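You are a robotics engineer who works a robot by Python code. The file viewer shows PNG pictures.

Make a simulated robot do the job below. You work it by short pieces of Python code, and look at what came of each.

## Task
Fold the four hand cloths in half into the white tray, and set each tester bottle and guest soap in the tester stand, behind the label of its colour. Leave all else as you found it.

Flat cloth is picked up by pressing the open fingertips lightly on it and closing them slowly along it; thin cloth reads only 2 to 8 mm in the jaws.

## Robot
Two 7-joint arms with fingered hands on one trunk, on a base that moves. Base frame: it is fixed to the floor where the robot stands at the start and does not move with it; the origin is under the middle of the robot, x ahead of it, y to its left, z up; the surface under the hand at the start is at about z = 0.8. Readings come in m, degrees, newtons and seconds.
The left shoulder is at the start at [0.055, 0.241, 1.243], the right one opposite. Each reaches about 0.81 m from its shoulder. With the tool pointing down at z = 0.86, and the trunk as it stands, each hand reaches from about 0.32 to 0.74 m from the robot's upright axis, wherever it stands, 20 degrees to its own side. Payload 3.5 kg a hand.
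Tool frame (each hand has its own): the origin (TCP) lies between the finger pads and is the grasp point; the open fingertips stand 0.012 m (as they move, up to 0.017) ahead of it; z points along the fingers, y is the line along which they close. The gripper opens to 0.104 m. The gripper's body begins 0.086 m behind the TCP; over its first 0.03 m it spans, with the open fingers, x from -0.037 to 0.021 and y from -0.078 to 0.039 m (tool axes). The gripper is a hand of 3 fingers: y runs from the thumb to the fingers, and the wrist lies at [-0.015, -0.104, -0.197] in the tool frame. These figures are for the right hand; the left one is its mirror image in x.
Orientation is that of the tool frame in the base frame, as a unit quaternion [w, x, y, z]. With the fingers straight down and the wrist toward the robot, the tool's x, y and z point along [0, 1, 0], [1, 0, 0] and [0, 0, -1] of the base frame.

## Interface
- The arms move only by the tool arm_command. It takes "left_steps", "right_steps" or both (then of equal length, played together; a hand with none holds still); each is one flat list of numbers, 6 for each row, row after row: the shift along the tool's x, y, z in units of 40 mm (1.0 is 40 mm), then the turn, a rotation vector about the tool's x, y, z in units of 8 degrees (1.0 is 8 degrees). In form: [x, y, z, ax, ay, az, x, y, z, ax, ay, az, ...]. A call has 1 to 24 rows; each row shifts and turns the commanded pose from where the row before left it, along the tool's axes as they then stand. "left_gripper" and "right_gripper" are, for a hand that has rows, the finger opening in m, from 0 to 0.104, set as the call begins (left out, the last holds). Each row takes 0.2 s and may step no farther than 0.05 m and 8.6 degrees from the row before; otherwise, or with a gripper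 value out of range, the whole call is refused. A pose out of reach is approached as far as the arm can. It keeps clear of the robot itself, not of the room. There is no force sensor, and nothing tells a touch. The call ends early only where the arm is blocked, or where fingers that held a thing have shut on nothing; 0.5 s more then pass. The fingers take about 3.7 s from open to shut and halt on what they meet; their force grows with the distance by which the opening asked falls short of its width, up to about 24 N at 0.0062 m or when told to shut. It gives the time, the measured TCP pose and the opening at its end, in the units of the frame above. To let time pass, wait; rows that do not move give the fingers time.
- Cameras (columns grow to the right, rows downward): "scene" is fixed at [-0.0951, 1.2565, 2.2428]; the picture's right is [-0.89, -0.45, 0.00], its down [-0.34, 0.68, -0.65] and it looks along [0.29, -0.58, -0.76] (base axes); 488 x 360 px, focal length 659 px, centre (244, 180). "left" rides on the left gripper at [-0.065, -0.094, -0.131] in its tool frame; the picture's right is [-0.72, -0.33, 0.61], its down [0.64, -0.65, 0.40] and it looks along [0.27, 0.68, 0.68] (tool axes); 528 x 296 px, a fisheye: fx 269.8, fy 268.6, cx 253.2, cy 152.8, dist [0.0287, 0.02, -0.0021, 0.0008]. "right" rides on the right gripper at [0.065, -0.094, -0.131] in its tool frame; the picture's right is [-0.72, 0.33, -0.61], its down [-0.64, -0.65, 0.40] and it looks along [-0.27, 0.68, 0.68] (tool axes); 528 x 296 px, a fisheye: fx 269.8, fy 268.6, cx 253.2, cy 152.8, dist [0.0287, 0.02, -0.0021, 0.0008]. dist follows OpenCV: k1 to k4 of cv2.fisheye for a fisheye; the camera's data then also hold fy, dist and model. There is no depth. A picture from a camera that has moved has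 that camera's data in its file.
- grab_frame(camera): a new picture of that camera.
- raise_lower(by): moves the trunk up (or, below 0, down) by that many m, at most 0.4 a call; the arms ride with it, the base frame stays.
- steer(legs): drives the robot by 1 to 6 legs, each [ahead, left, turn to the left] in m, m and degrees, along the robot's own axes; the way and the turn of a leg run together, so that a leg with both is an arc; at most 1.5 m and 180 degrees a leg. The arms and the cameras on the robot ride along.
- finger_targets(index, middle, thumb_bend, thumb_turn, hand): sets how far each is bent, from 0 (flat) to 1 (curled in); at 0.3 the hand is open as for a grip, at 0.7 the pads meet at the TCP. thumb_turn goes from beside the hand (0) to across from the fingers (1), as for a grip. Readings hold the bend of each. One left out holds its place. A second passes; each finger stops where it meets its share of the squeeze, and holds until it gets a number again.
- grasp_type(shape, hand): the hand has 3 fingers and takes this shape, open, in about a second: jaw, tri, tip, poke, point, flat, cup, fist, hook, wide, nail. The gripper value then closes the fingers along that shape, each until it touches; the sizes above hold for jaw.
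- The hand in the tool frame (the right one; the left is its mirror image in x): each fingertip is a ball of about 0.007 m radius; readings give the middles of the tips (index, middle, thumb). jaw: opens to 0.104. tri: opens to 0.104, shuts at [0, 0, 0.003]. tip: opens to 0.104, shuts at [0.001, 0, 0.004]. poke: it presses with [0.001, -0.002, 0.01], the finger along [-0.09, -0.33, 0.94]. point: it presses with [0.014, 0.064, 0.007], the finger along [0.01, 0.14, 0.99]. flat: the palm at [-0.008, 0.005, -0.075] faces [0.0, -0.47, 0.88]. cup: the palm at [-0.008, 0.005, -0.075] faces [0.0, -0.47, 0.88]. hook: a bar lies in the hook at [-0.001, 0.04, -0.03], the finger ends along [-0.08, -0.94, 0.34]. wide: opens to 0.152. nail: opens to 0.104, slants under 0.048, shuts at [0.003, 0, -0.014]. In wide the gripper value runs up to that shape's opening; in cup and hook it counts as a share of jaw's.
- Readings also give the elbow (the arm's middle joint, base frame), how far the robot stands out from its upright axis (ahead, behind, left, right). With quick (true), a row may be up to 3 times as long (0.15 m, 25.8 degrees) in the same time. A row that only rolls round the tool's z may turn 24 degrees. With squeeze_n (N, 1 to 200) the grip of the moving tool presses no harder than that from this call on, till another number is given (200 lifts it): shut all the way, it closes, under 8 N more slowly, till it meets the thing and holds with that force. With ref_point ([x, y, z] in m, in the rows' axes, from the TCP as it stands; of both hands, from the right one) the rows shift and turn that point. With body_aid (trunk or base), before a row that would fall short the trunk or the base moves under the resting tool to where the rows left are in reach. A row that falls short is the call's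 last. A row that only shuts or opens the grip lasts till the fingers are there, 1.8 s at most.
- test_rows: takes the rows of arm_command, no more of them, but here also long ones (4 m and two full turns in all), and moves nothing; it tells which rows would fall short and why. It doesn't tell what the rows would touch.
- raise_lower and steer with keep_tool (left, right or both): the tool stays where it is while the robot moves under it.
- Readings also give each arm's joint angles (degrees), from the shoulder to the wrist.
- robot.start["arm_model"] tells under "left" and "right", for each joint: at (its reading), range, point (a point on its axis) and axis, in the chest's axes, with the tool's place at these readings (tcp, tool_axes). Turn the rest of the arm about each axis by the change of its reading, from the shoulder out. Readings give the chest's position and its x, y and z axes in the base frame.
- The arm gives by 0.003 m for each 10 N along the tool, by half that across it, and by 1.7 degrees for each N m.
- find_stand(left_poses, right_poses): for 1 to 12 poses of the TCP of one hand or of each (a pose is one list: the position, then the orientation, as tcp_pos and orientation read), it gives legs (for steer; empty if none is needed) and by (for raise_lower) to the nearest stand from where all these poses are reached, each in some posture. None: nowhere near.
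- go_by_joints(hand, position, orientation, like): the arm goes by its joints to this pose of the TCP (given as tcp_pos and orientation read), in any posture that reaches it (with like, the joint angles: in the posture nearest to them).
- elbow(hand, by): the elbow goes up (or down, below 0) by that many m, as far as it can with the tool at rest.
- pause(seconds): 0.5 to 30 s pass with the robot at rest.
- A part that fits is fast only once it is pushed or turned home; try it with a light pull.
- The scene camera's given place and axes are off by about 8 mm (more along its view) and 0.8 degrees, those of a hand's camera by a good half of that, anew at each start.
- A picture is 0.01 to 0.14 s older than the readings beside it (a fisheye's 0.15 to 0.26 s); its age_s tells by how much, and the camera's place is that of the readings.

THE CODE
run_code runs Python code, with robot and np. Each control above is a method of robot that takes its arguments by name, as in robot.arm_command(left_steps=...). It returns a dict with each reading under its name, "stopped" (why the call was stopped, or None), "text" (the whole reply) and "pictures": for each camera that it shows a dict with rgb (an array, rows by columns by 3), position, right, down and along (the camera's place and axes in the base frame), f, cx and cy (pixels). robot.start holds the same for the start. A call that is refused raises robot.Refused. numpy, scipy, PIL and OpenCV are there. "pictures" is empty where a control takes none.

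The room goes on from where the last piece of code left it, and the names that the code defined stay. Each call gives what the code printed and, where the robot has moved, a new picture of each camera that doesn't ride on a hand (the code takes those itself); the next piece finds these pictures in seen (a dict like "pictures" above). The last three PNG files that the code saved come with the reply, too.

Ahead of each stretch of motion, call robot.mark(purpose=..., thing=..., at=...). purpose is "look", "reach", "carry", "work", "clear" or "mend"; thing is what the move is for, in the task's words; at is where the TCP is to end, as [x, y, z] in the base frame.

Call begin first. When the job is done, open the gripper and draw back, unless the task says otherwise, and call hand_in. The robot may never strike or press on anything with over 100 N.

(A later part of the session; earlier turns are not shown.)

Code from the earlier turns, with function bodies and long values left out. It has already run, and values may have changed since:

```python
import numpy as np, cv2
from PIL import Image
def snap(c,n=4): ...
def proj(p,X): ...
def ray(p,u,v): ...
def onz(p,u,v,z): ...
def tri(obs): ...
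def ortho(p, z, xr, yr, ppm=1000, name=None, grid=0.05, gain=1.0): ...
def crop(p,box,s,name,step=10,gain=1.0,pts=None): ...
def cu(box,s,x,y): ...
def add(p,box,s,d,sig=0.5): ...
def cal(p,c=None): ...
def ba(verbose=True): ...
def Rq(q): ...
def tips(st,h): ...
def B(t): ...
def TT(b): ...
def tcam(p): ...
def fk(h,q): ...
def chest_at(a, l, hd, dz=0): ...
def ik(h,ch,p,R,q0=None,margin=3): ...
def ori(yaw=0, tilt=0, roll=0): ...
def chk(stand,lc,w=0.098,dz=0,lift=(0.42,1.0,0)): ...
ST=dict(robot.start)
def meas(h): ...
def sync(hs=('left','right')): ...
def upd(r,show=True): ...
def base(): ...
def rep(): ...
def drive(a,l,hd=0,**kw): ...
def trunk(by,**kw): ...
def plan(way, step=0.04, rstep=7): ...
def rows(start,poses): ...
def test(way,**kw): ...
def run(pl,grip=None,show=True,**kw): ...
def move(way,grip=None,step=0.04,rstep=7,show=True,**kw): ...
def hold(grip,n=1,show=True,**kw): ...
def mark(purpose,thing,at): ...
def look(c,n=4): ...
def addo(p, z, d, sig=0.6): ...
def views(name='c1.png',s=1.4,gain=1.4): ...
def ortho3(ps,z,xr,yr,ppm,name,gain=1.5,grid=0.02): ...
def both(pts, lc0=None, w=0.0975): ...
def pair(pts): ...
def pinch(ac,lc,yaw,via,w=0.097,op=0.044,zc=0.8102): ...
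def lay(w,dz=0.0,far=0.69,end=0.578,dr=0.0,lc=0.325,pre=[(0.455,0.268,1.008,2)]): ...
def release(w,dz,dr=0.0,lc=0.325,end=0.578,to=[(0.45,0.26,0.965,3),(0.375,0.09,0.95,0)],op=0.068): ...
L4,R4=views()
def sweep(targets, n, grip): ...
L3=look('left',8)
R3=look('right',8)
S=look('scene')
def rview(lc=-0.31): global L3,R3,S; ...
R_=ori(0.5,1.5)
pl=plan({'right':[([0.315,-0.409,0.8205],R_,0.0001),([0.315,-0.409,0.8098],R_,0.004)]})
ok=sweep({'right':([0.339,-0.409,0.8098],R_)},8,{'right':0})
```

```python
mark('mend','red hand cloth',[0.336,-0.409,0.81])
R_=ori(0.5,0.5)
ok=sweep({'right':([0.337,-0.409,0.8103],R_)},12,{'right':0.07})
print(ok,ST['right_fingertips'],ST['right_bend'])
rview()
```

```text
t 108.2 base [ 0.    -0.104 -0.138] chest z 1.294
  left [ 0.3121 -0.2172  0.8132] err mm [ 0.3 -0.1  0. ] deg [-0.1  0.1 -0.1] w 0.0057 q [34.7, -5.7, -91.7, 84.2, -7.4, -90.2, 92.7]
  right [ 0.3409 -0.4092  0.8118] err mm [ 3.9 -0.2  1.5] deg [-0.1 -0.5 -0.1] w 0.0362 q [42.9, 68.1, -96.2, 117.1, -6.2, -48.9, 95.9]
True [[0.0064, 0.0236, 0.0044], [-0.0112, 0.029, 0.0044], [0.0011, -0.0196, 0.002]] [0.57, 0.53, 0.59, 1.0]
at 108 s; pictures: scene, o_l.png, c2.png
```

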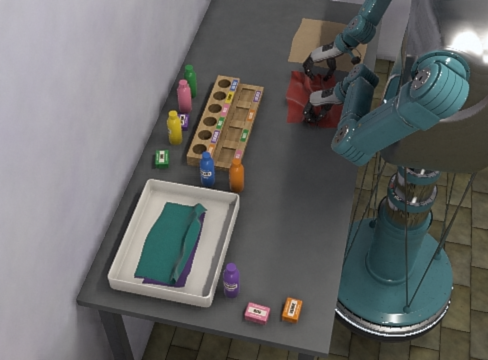

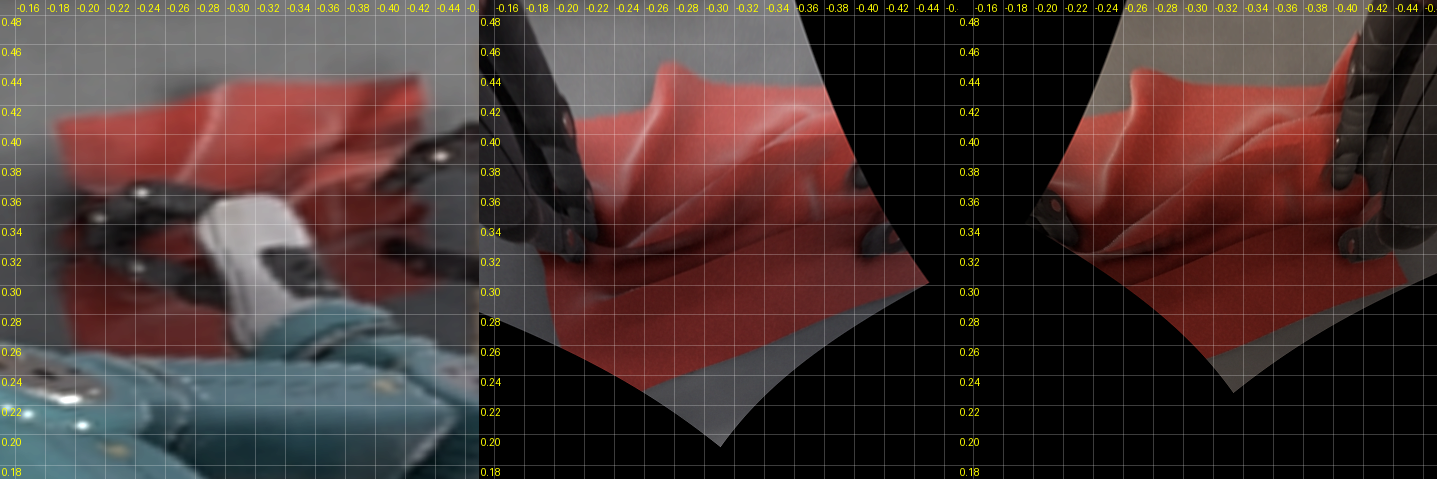

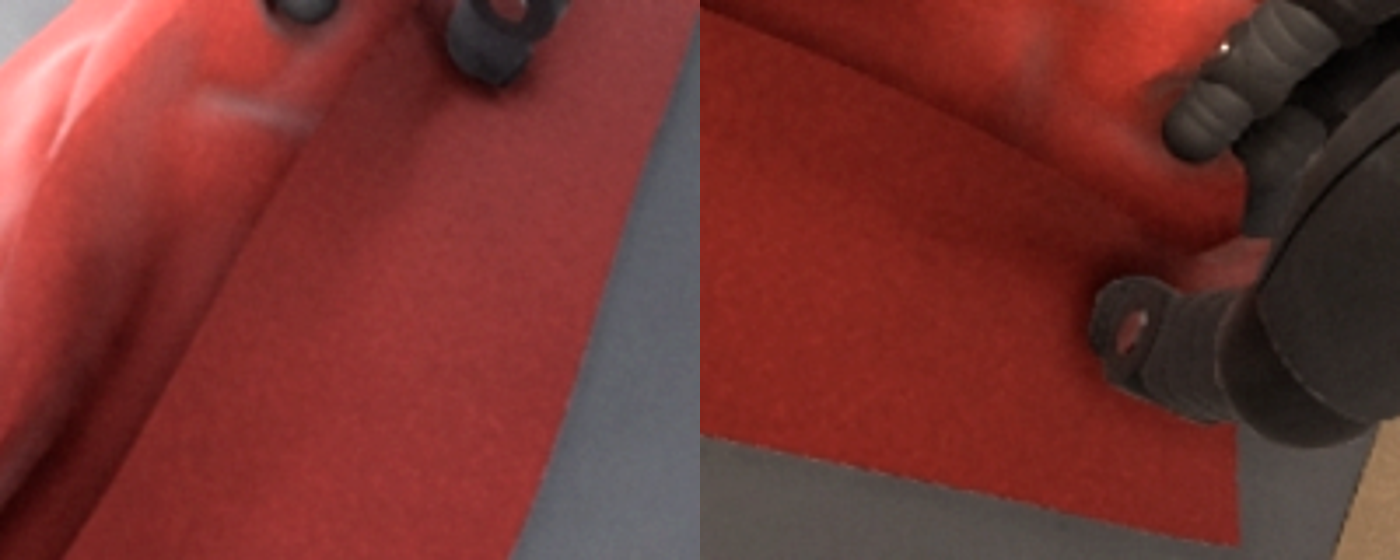

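```python
move({'right':[([0.339,-0.41,0.83],ori(0.5),0.012),([0.345,-0.45,0.885],ori(0.5),0.025)]},grip={'right':0.07})
print(ST['right_fingertips'],ST['right_bend'])
rview(); views()
```

```text
t 109.7 base [ 0.    -0.104 -0.138] chest z 1.2945
  left [ 0.3121 -0.2173  0.8131] err mm [ 0.3 -0.2 -0.1] deg [-0.1  0.1 -0.1] w 0.0057 q [34.7, -5.7, -91.7, 84.1, -7.4, -90.1, 92.7]
  right [ 0.3454 -0.4501  0.8836] err mm [ 0.4 -0.1 -1.4] deg [ 0.3 -0.  -0.1] w 0.0676 q [52.5, 81.8, -95.9, 126.0, 8.3, -43.8, 84.7]
[[0.0062, 0.0422, 0.0034], [-0.011, 0.0419, 0.004], [0.0002, -0.0434, 0.003]] [0.44, 0.43, 0.45, 0.99]
at 110 s; pictures: scene, o_l.png, c2.png, c1.png
```

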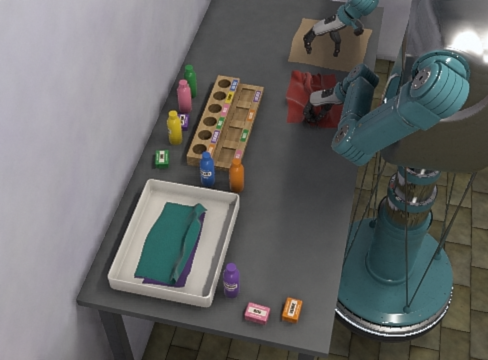

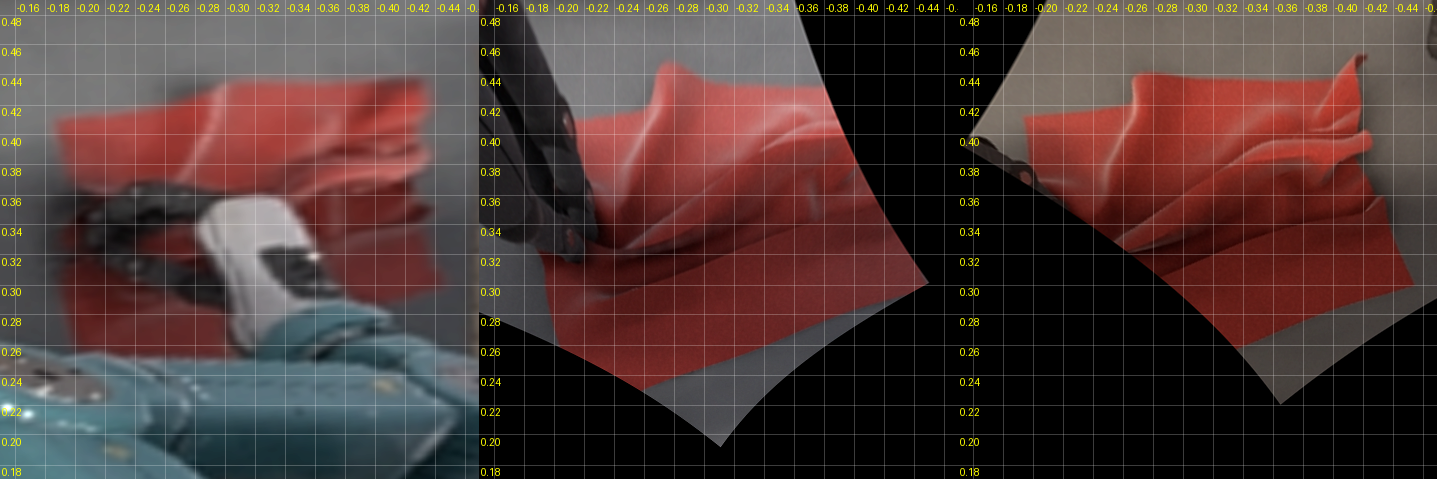

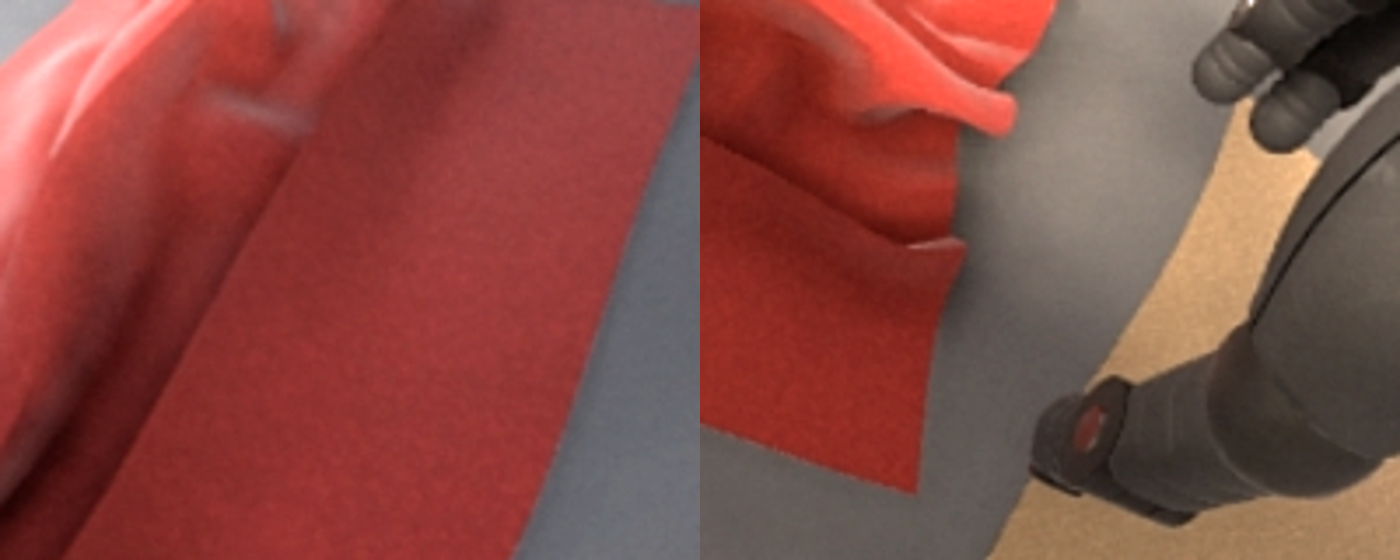

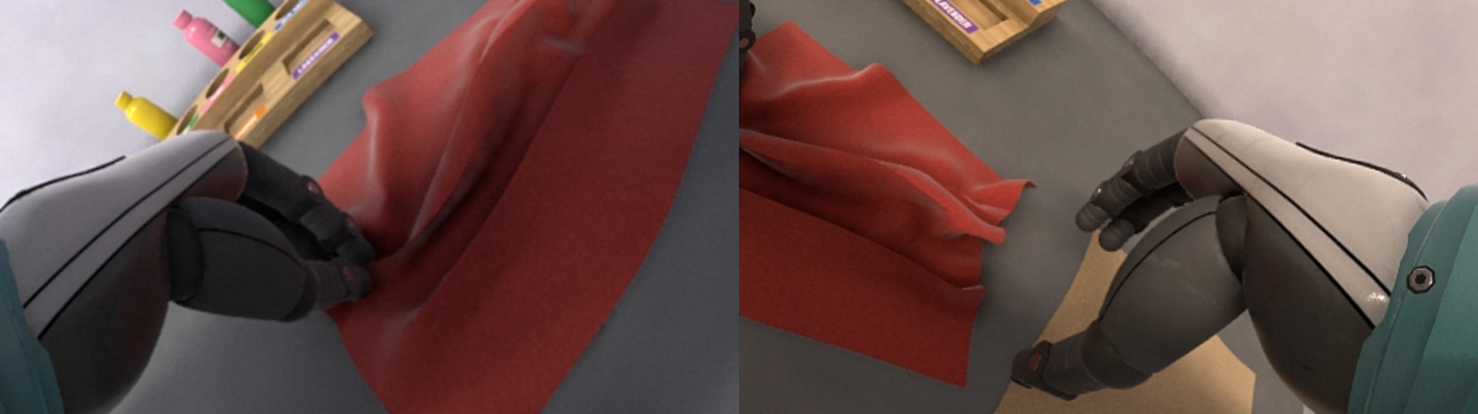

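```python
R3=look('right',10); S=look('scene',10); L3=look('left',8)
crop(R3,(110,100,240,296),5.5,'c1.png',gain=1.8,step=10)
crop(S,(275,60,335,110),16,'c2.png',gain=1.5,step=5)
```

```text
at 110 s; pictures: c1.png, c2.png
```

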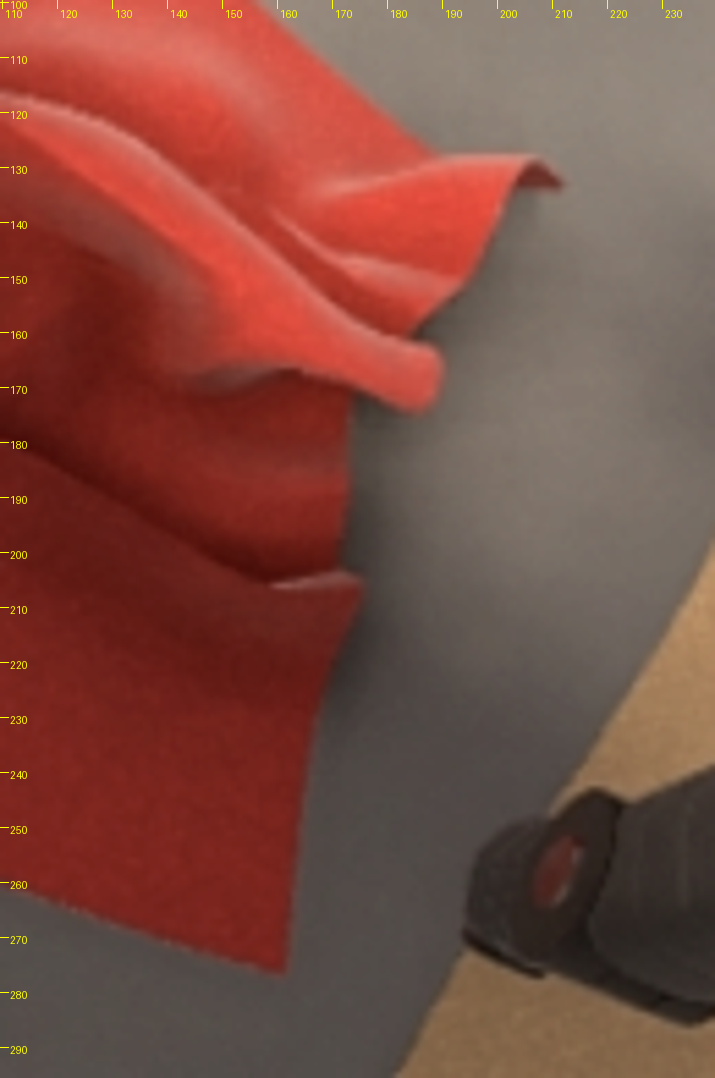

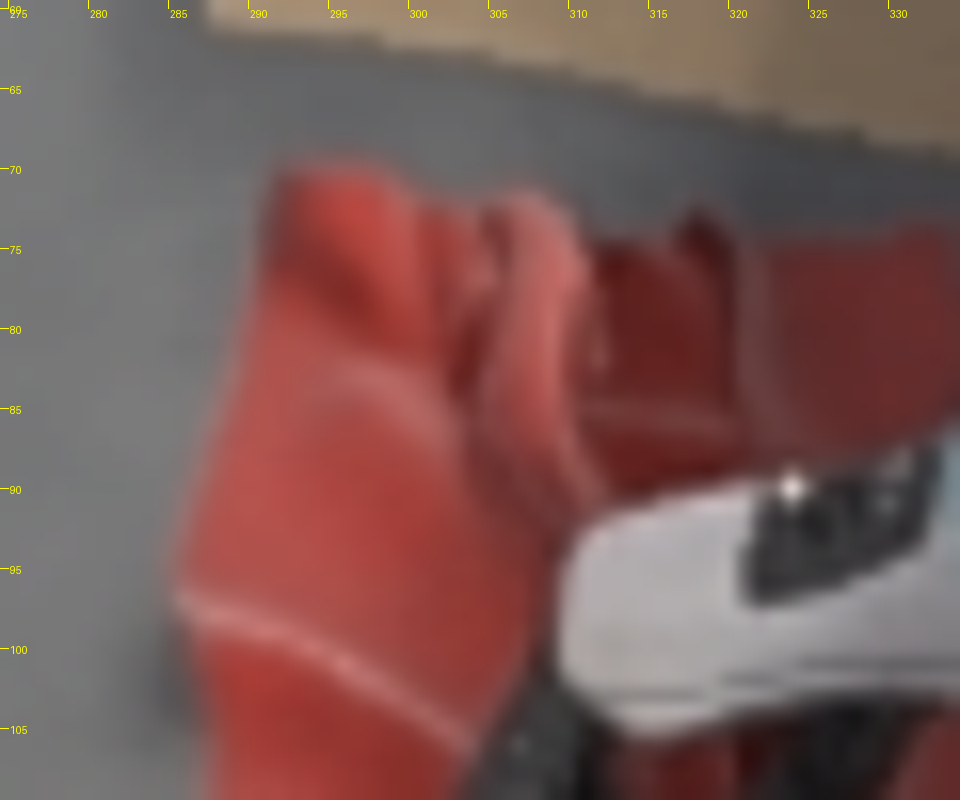

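```python
print(tri([(tcam(R3),188,168),(tcam(S),308,71.5)]))
ortho3([S,L3,R3],0.82,(0.30,0.46),(-0.47,-0.31),3000,'o_l.png',gain=1.5,grid=0.02)
ortho3([S,L3,R3],0.83,(0.30,0.46),(-0.47,-0.31),3000,'o_r.png',gain=1.5,grid=0.02)
```

```text
(array([ 0.38449107, -0.42008946,  0.81844185]), array([0.00266033, 0.00266033]))
at 110 s; pictures: o_l.png, o_r.png
```

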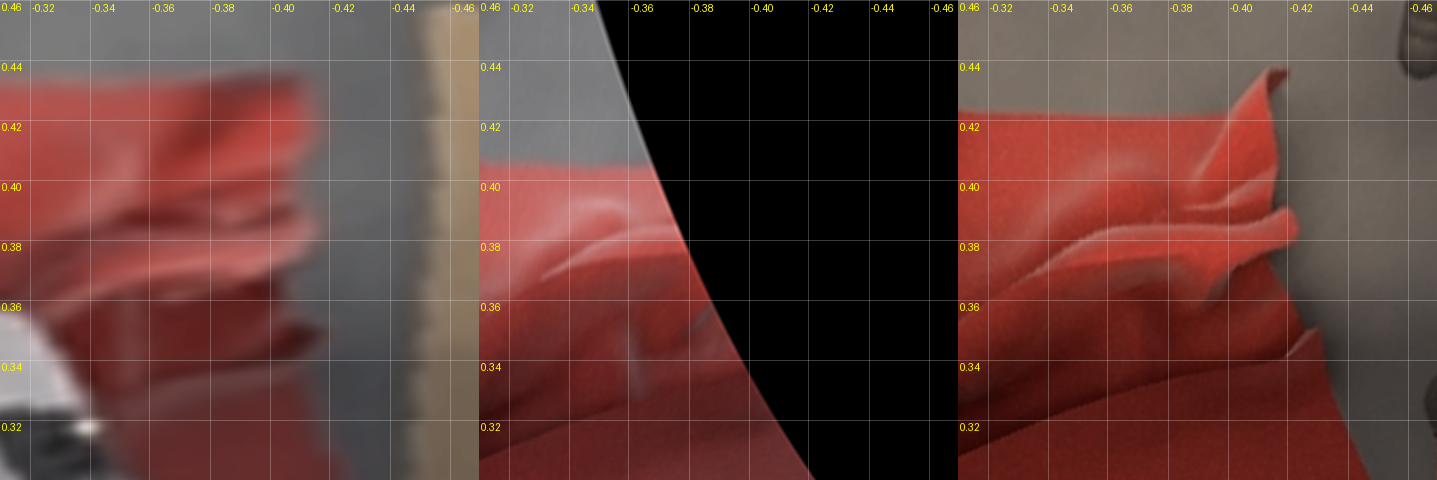

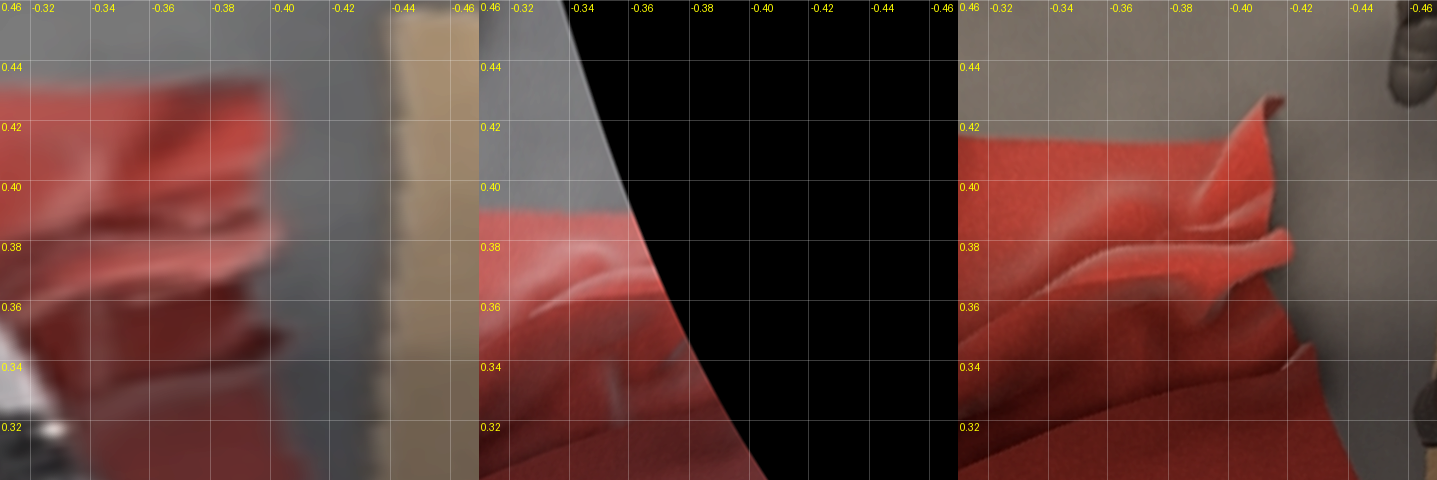

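```python
R_=ori(2,0)
pl=plan({'right':[([0.366,-0.405,0.86],R_,0.012),([0.372,-0.396,0.835],R_,0.008),([0.372,-0.396,0.814],R_,0.007)]})
run(pl,grip={'right':0.028})
print(ST['right_fingertips'],ST['right_bend'])
rview()
```

```text
t 112.5 base [ 0.    -0.104 -0.138] chest z 1.294
  left [ 0.312  -0.2172  0.8132] err mm [ 0.2 -0.1  0. ] deg [-0.1  0.1 -0.1] w 0.0057 q [34.7, -5.7, -91.7, 84.2, -7.4, -90.2, 92.7]
  right [ 0.3724 -0.3962  0.813 ] err mm [ 0.4 -0.2 -1. ] deg [0.3 0.1 0. ] w 0.0271 q [48.5, 64.2, -97.2, 112.9, 1.6, -46.9, 90.5]
[[0.0059, 0.0196, 0.0038], [-0.0117, 0.021, 0.0037], [-0.0008, -0.0208, 0.0033]] [0.6, 0.59, 0.59, 1.0]
at 113 s; pictures: scene, o_l.png, c2.png
```

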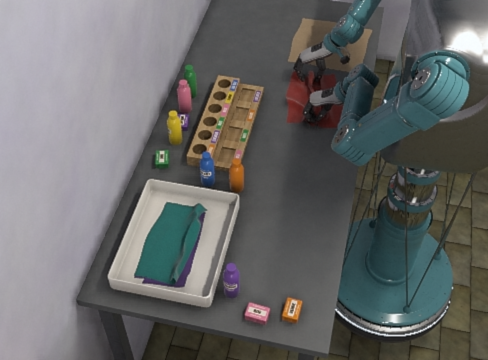

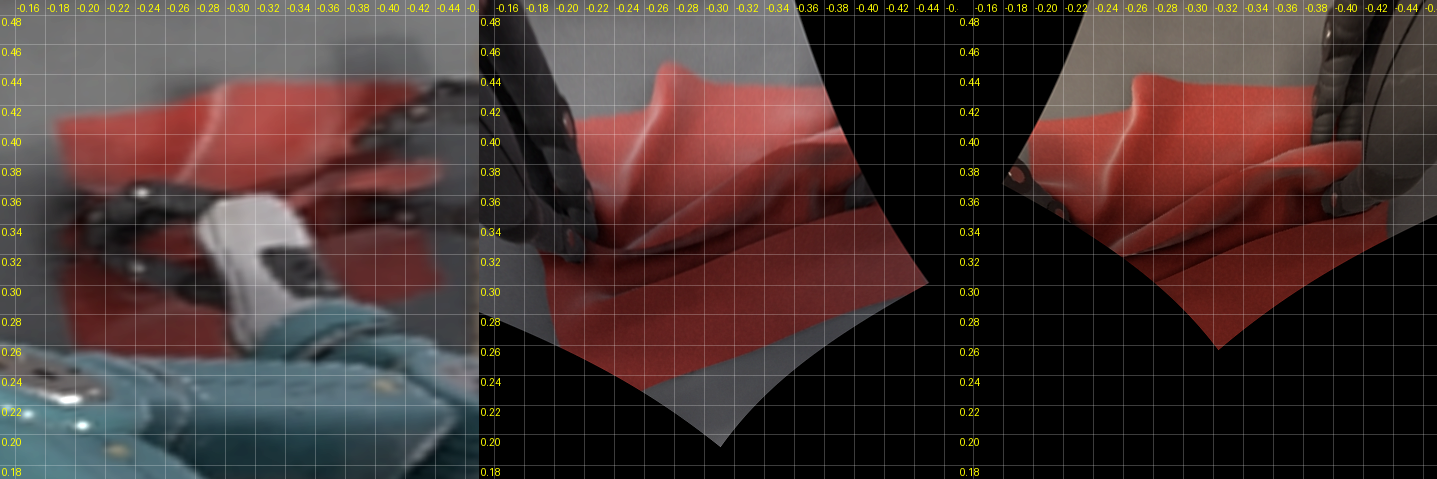

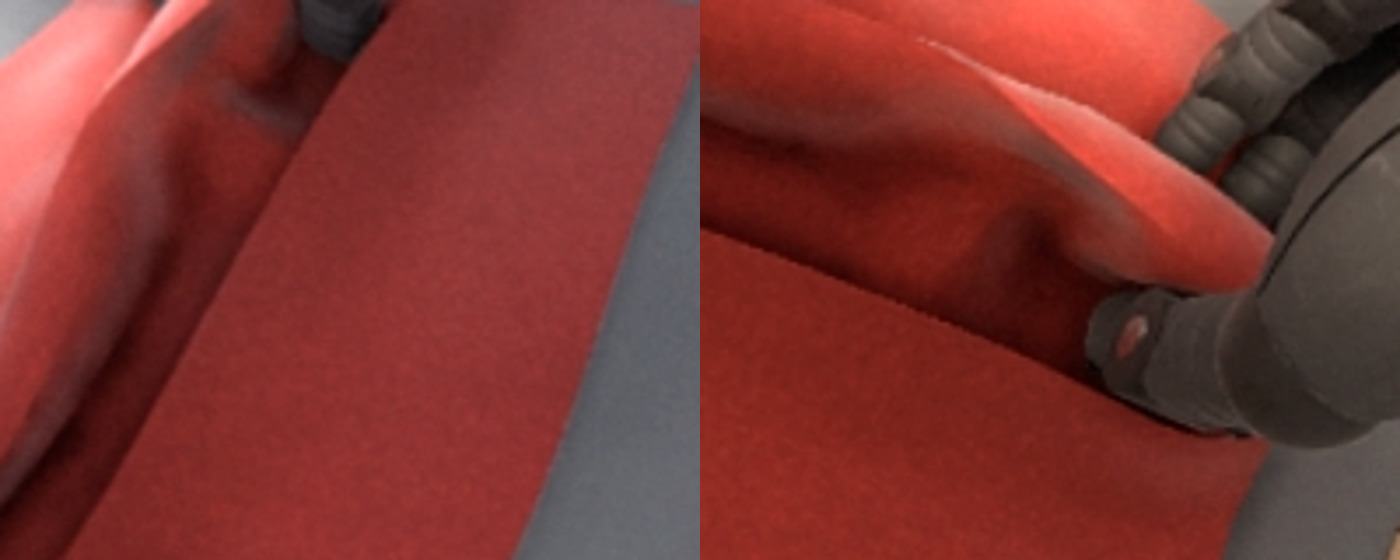

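```python
mark('work','red hand cloth',[0.372,-0.396,0.814])
try: hold({'right':0},n=2)
except RuntimeError: pass
print(ST['right_fingertips'],ST['right_bend'])
mark('carry','red hand cloth',[0.56,0.418,0.84])
move({'left':[([0.315,-0.217,0.83],ori(),0.01),([0.33,-0.213,0.865],ori(),0.018)],'right':[([0.368,-0.396,0.83],ori(2),0.01),([0.362,-0.397,0.865],ori(1),0.018)]})
print(ST['right_fingertips'],ST['left_fingertips'])
rview(); views()
```

```text
t 115.1 base [ 0.    -0.104 -0.238] chest z 1.294
  left [ 0.312  -0.2172  0.8131] err mm [ 0.2 -0.1 -0.1] deg [-0.1  0.1 -0.1] w 0.0057 q [34.7, -5.7, -91.7, 84.2, -7.4, -90.2, 92.7]
  right [ 0.3728 -0.3963  0.8139] err mm [ 0.8 -0.3 -0.1] deg [ 0.3 -0.   0. ] w 0.0 q [48.6, 64.3, -97.1, 113.1, 1.7, -47.0, 90.3]
[[0.0075, 0.002, 0.0046], [-0.0133, 0.0, 0.0028], [-0.0012, -0.0082, 0.003]] [0.7, 0.72, 0.7, 1.0]
t 116.5 base [ 0.    -0.104 -0.138] chest z 1.294
  left [ 0.3306 -0.2136  0.8649] err mm [ 0.6 -0.6 -0.1] deg [ 0.   0.2 -0.2] w 0.0056 q [38.5, -4.8, -86.3, 92.0, -2.6, -96.6, 86.0]
  right [ 0.362  -0.3971  0.864 ] err mm [ 0.  -0.1 -1. ] deg [0.3 0.2 0.1] w 0.0 q [51.5, 70.6, -95.3, 123.9, 7.4, -52.4, 86.5]
[[0.0075, 0.002, 0.0046], [-0.0133, 0.0, 0.0028], [-0.0012, -0.0082, 0.003]] [[-0.0079, 0.0162, 0.0036], [0.0087, 0.0153, 0.0018], [0.0, 0.0057, 0.0003]]
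at 117 s; pictures: scene, o_l.png, c2.png, c1.png
```

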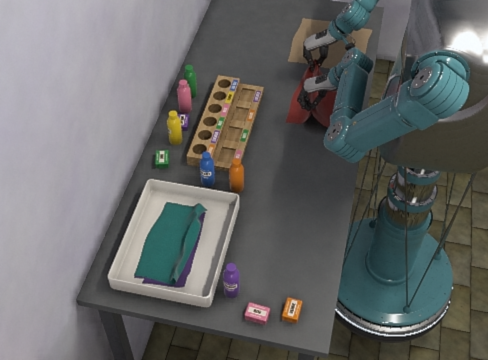

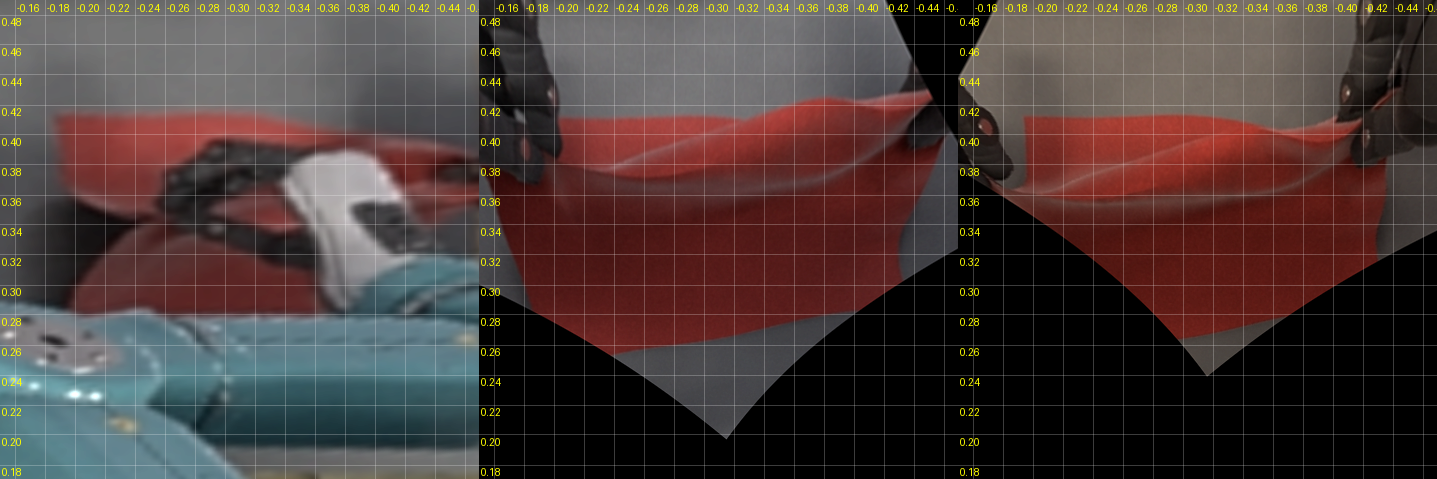

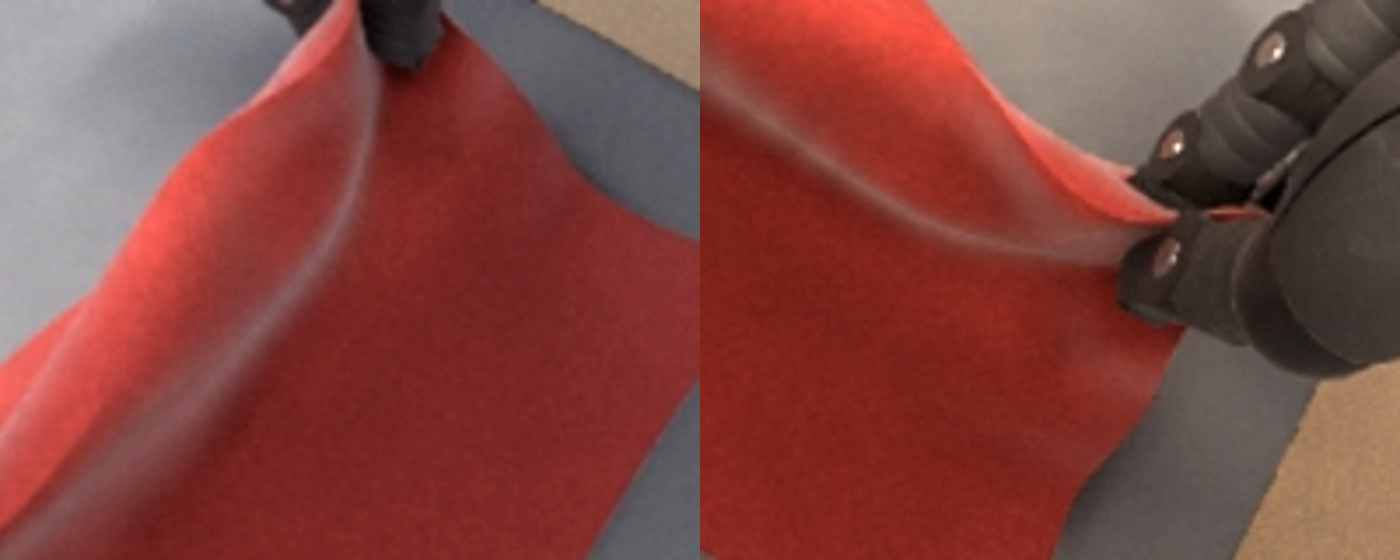

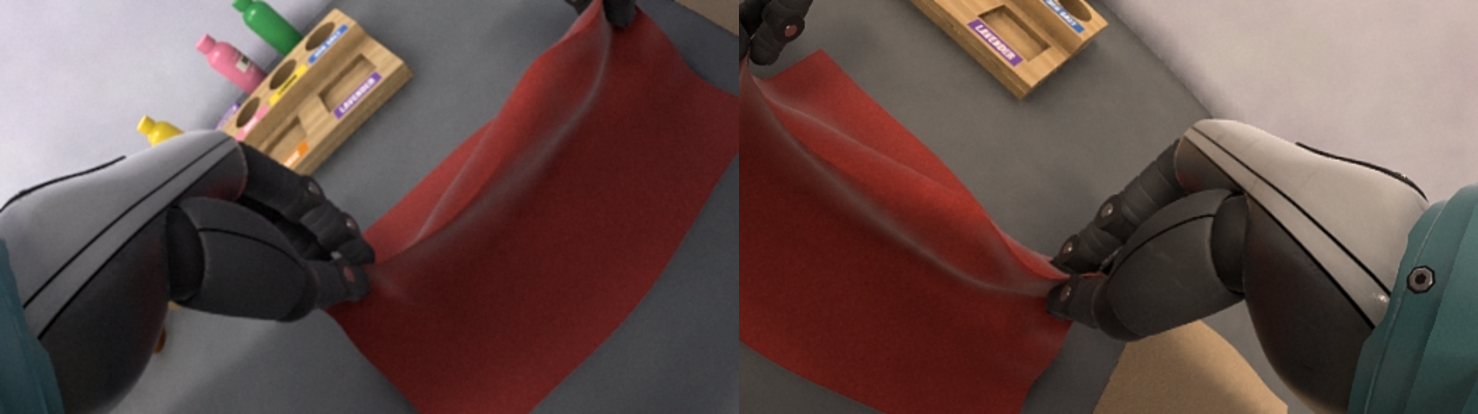

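```python
way=pair([(0.36,-0.29,0.92,0,0,0.0925,0.026),(0.40,-0.21,0.99,0,0,0.0935,0.033),(0.415,-0.10,1.0,0,0,0.0935)])
for w in way['right']: w[0][0]+=0.012
r=test(way); assert 'short' not in r['text']
move(way)
def hangview(box=(220,20,400,200)):
    global L4,R4,S
    L4=look('left');R4=look('right'); S=look('scene'); crop(S,box,5,'c3.png',gain=1.5,step=20)
    crop(L4,(200,0,528,296),3,'c1.png',gain=1.6,step=20)
    crop(R4,(0,0,300,296),3,'c2.png',gain=1.6,step=20)
hangview((220,0,400,180))
```

```text
10 rows: every row is in reach
left fingertips at the last pose, as now bent (base frame): [[0.423, 0.089, 0.995], [0.419, 0.106, 0.997], [0.411, 0.094, 0.998]]
right fingertips at the last pose, as now bent (base frame): [[0.462, -0.079, 0.995], [0.465, -0.099, 0.995], [0.454, -0.089, 0.996]]
t 119.5 base [ 0.    -0.104 -0.138] chest z 1.2945
  left [ 0.4161 -0.0072  0.9989] err mm [ 1.1 -0.7 -1.1] deg [ 0.   0.  -0.2] w 0.0056 q [54.8, 32.7, -69.5, 126.8, 24.5, -99.3, 75.4]
  right [ 0.4275 -0.194   0.9983] err mm [ 0.5 -0.5 -1.7] deg [0.1 0.2 0.1] w 0.0 q [71.7, 33.3, -86.7, 123.2, 32.8, -91.1, 87.5]
at 120 s; pictures: scene, c3.png, c1.png, c2.png
```

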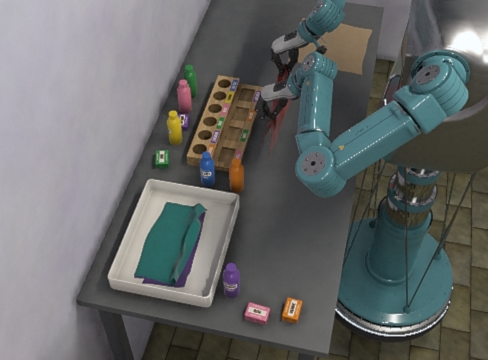

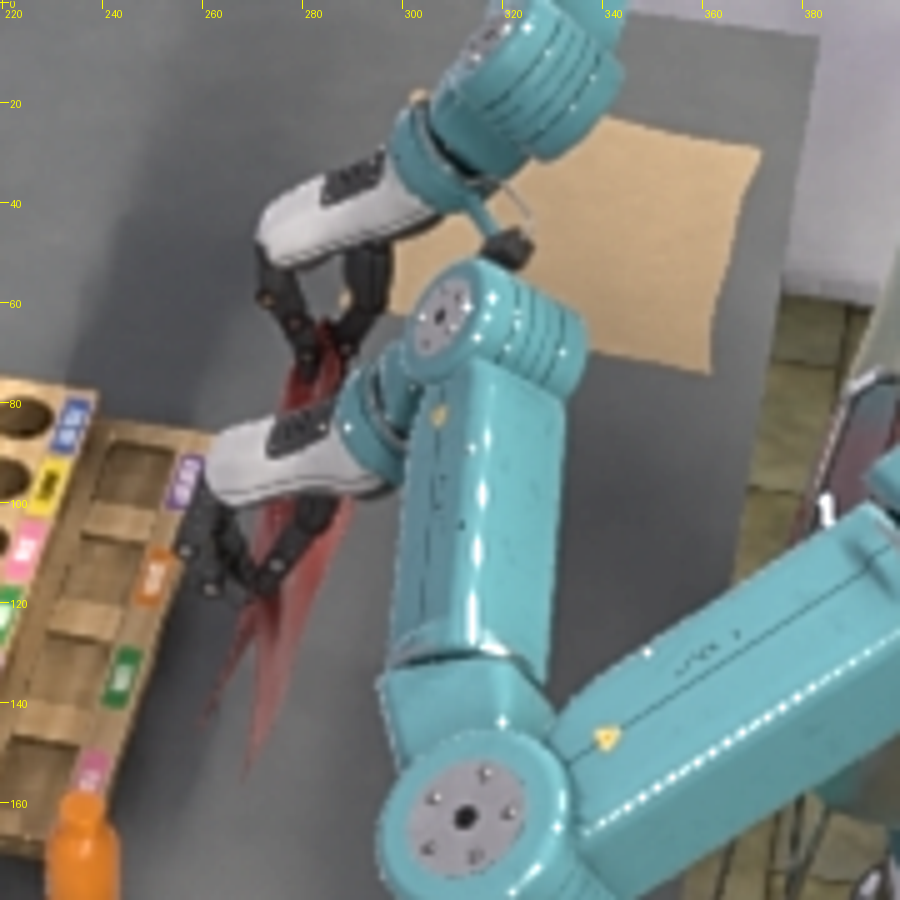

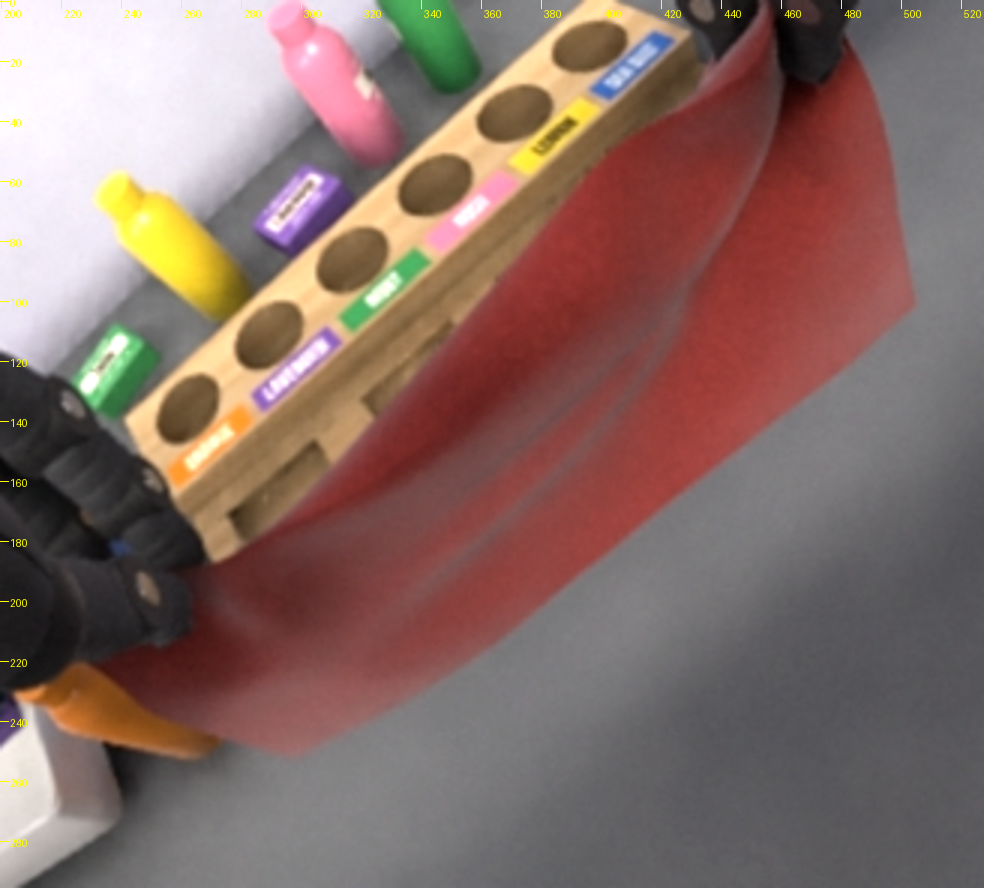

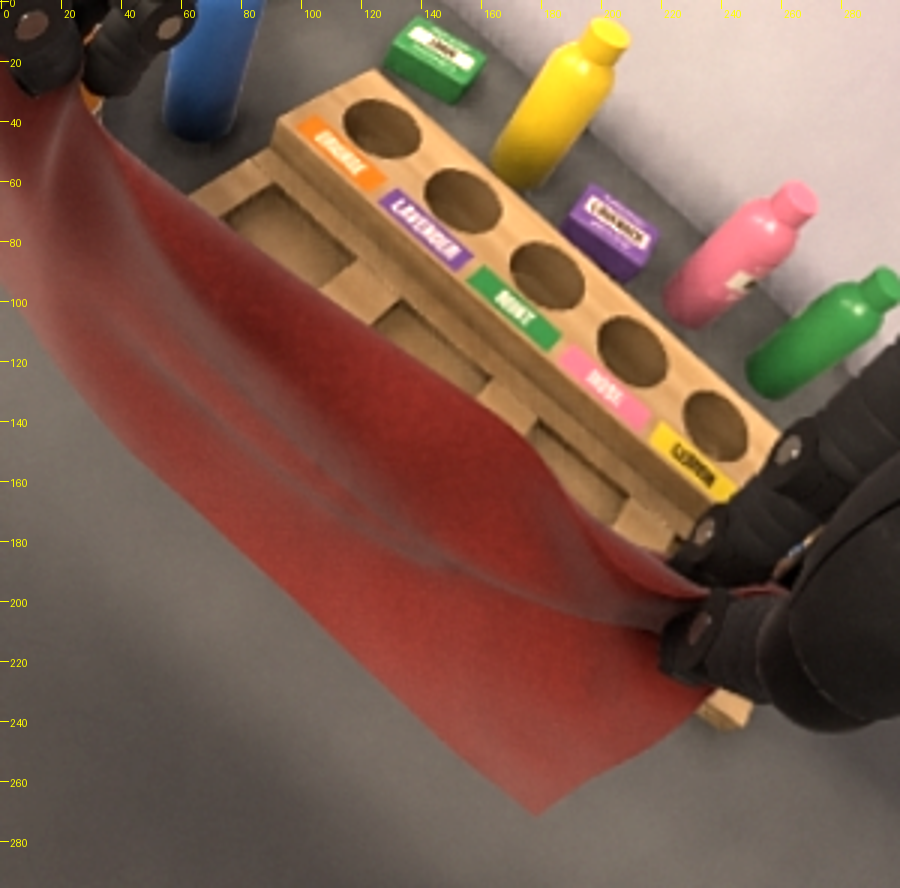

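```python
X,_=tri([(tcam(L4),504.3,101),(tcam(R4),178.2,271.2)]); pr=meas('right')[0]+[-0.003,0,-0.003]; print(X.round(3),_,np.linalg.norm(X-pr))
Y,_=tri([(tcam(L4),296,251),(tcam(S),268,155.5)]); pl_=meas('left')[0]+[0.01,0,-0.003]; print(Y.round(3),_,np.linalg.norm(Y-pl_), np.linalg.norm(X-Y))
for z in [0.87,0.88,0.89,0.90,0.91,0.92]: Z=onz(tcam(S),259.3,145.5,z); print(Z.round(3),np.linalg.norm(Z-pl_).round(3))
```

```text
[ 0.4   -0.218  0.889] [0.00050604 0.00050604] 0.11222848379107624
[0.424 0.031 0.88 ] [0.00012685 0.00012685] 0.12199700361564376 0.25005852117109234
[ 0.457 -0.01   0.87 ] 0.13
[ 0.455 -0.001  0.88 ] 0.12
[0.454 0.008 0.89 ] 0.11
[0.452 0.017 0.9  ] 0.102
[0.45  0.026 0.91 ] 0.095
[0.448 0.036 0.92 ] 0.09
at 120 s; pictures: none, as the robot has not moved
```

```python
drive(-0.003,0.225,0)
lay(0.0935,dz=0.009,far=0.68,end=0.562,dr=0.012,pre=[(0.455,0.265,1.01,2)])
L4,R4=views(); S=look('scene'); crop(S,(90,130,300,320),4.5,'c2.png',gain=1.2,step=0)
```

```text
t 122.7 base [-0.004  0.222  0.162] chest z 1.2945
  left [0.4129 0.3245 0.999 ] err mm [0. 0. 0.] deg [0. 0. 0.] w 0.0056 q [54.8, 32.8, -69.5, 126.8, 24.5, -99.3, 75.4]
  right [0.4248 0.1375 0.9983] err mm [0. 0. 0.] deg [0. 0. 0.] w 0.0 q [71.7, 33.3, -86.7, 123.2, 32.8, -91.1, 87.5]
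20 rows: every row is in reach
left fingertips at the last pose, as now bent (base frame): [[0.463, 0.537, 0.842], [0.458, 0.554, 0.844], [0.45, 0.542, 0.841]]
right fingertips at the last pose, as now bent (base frame): [[0.504, 0.37, 0.837], [0.506, 0.35, 0.837], [0.496, 0.36, 0.835]]
t 128.1 base [-0.004  0.223  0.062] chest z 1.2944
  left [0.5615 0.4186 0.8401] err mm [-0.5  0.1  0.1] deg [ 0.1  0.1 -0.1] w 0.0056 q [37.3, 33.3, -64.6, 84.3, -11.5, -45.6, 76.8]
  right [0.574  0.2323 0.8407] err mm [0.  0.8 0.7] deg [ 0.1 -0.4  0.1] w 0.0 q [57.8, 2.8, -96.6, 60.4, -4.4, -58.1, 98.9]
at 128 s; pictures: scene, c1.png, c2.png
```

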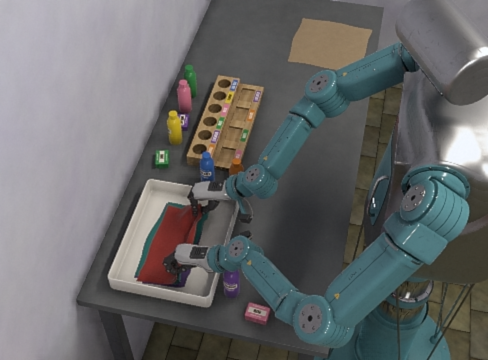

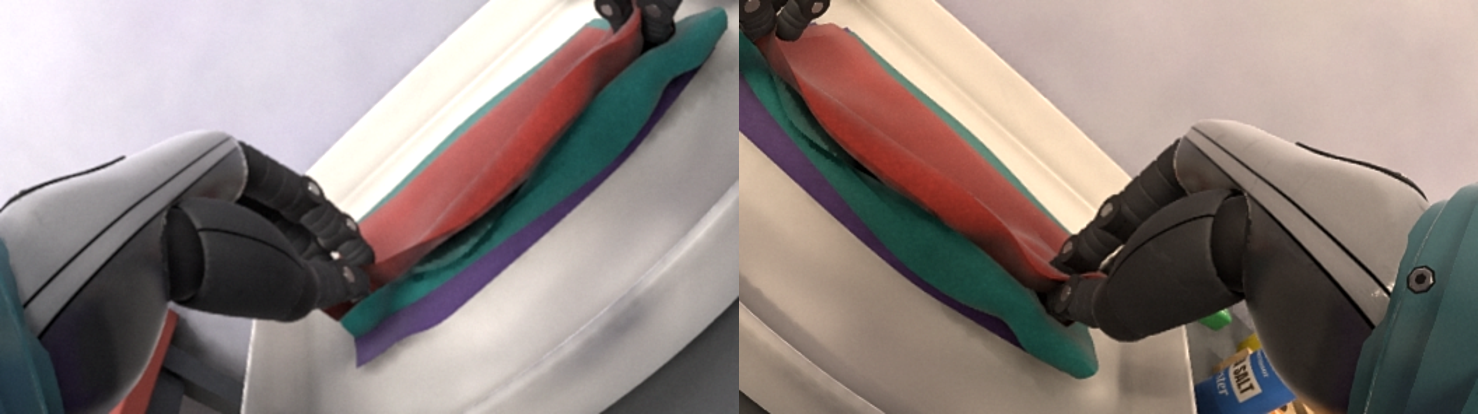

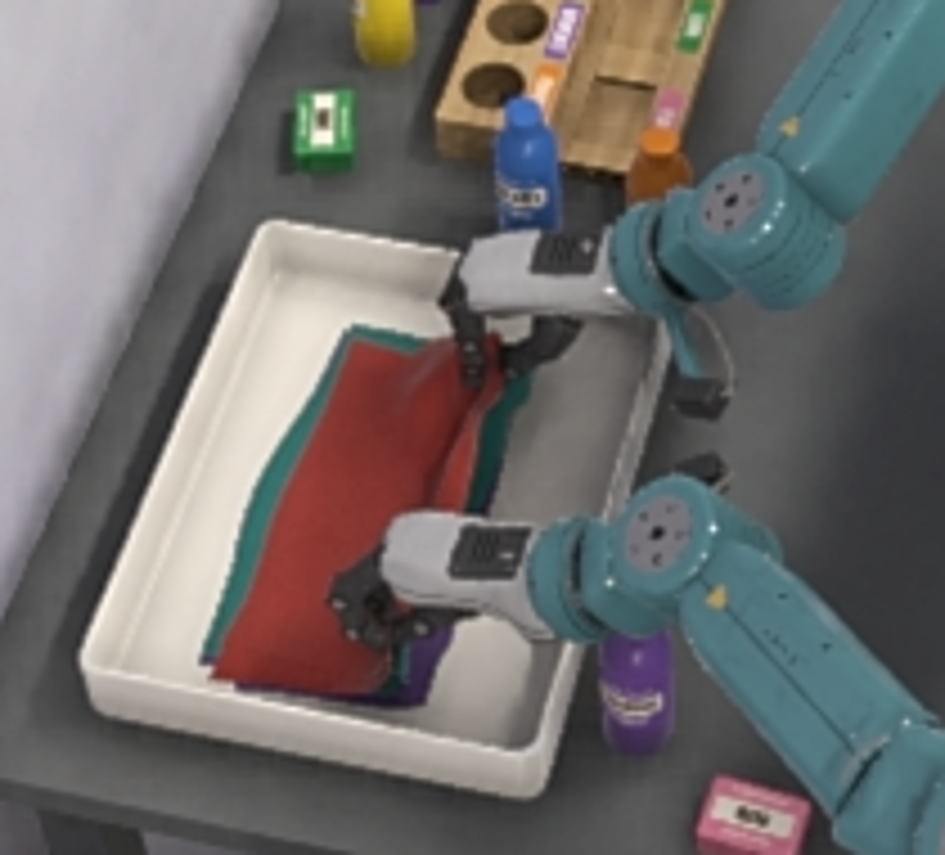

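```python
def release(w,dz,dr=0.0,lc=0.325,end=0.578,to=[(0.45,0.26,0.965,3)],op=0.068):
    way=pair([(end-0.008,lc,0.833+dz,20,0,w,0.0027),(end-0.012,lc,0.866+dz,18,0,w,0.012),(0.53,lc-0.005,0.935,11,0,w+0.002,0.03)]+[q+(0,0.097) for q in to])
    for q in way['right'][:2]: q[0][0]+=dr
    r=test(way); assert 'short' not in r['text']
    move(way,grip={'left':op,'right':op})
mark('clear','red hand cloth',[0.45,0.357,0.965])
release(0.0935,0.009,dr=0.012,end=0.562,op=0.062)
L4,R4=views(); S=look('scene'); crop(S,(90,130,300,320),4.5,'c2.png',gain=1.2,step=0)
ortho3([S,L4,R4],0.818,(0.46,0.76),(0.15,0.49),1400,'o_l.png',gain=1.2)
```

```text
13 rows: every row is in reach
left fingertips at the last pose, as now bent (base frame): [[0.369, 0.45, 0.962], [0.364, 0.468, 0.964], [0.356, 0.455, 0.964]]
right fingertips at the last pose, as now bent (base frame): [[0.398, 0.273, 0.961], [0.401, 0.253, 0.962], [0.391, 0.263, 0.961]]
t 131.7 base [-0.004  0.223  0.062] chest z 1.2945
  left [0.4499 0.3572 0.9651] err mm [-0.1  0.2  0.1] deg [ 0.  -0.2 -0.1] w 0.0611 q [46.9, 36.8, -64.4, 120.6, 17.7, -87.6, 67.9]
  right [0.4501 0.1627 0.9648] err mm [ 0.1 -0.3 -0.2] deg [ 0.1 -0.4  0.2] w 0.0601 q [66.9, 27.6, -88.0, 114.4, 23.6, -87.7, 87.0]
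at 132 s; pictures: scene, c1.png, c2.png, o_l.png
```

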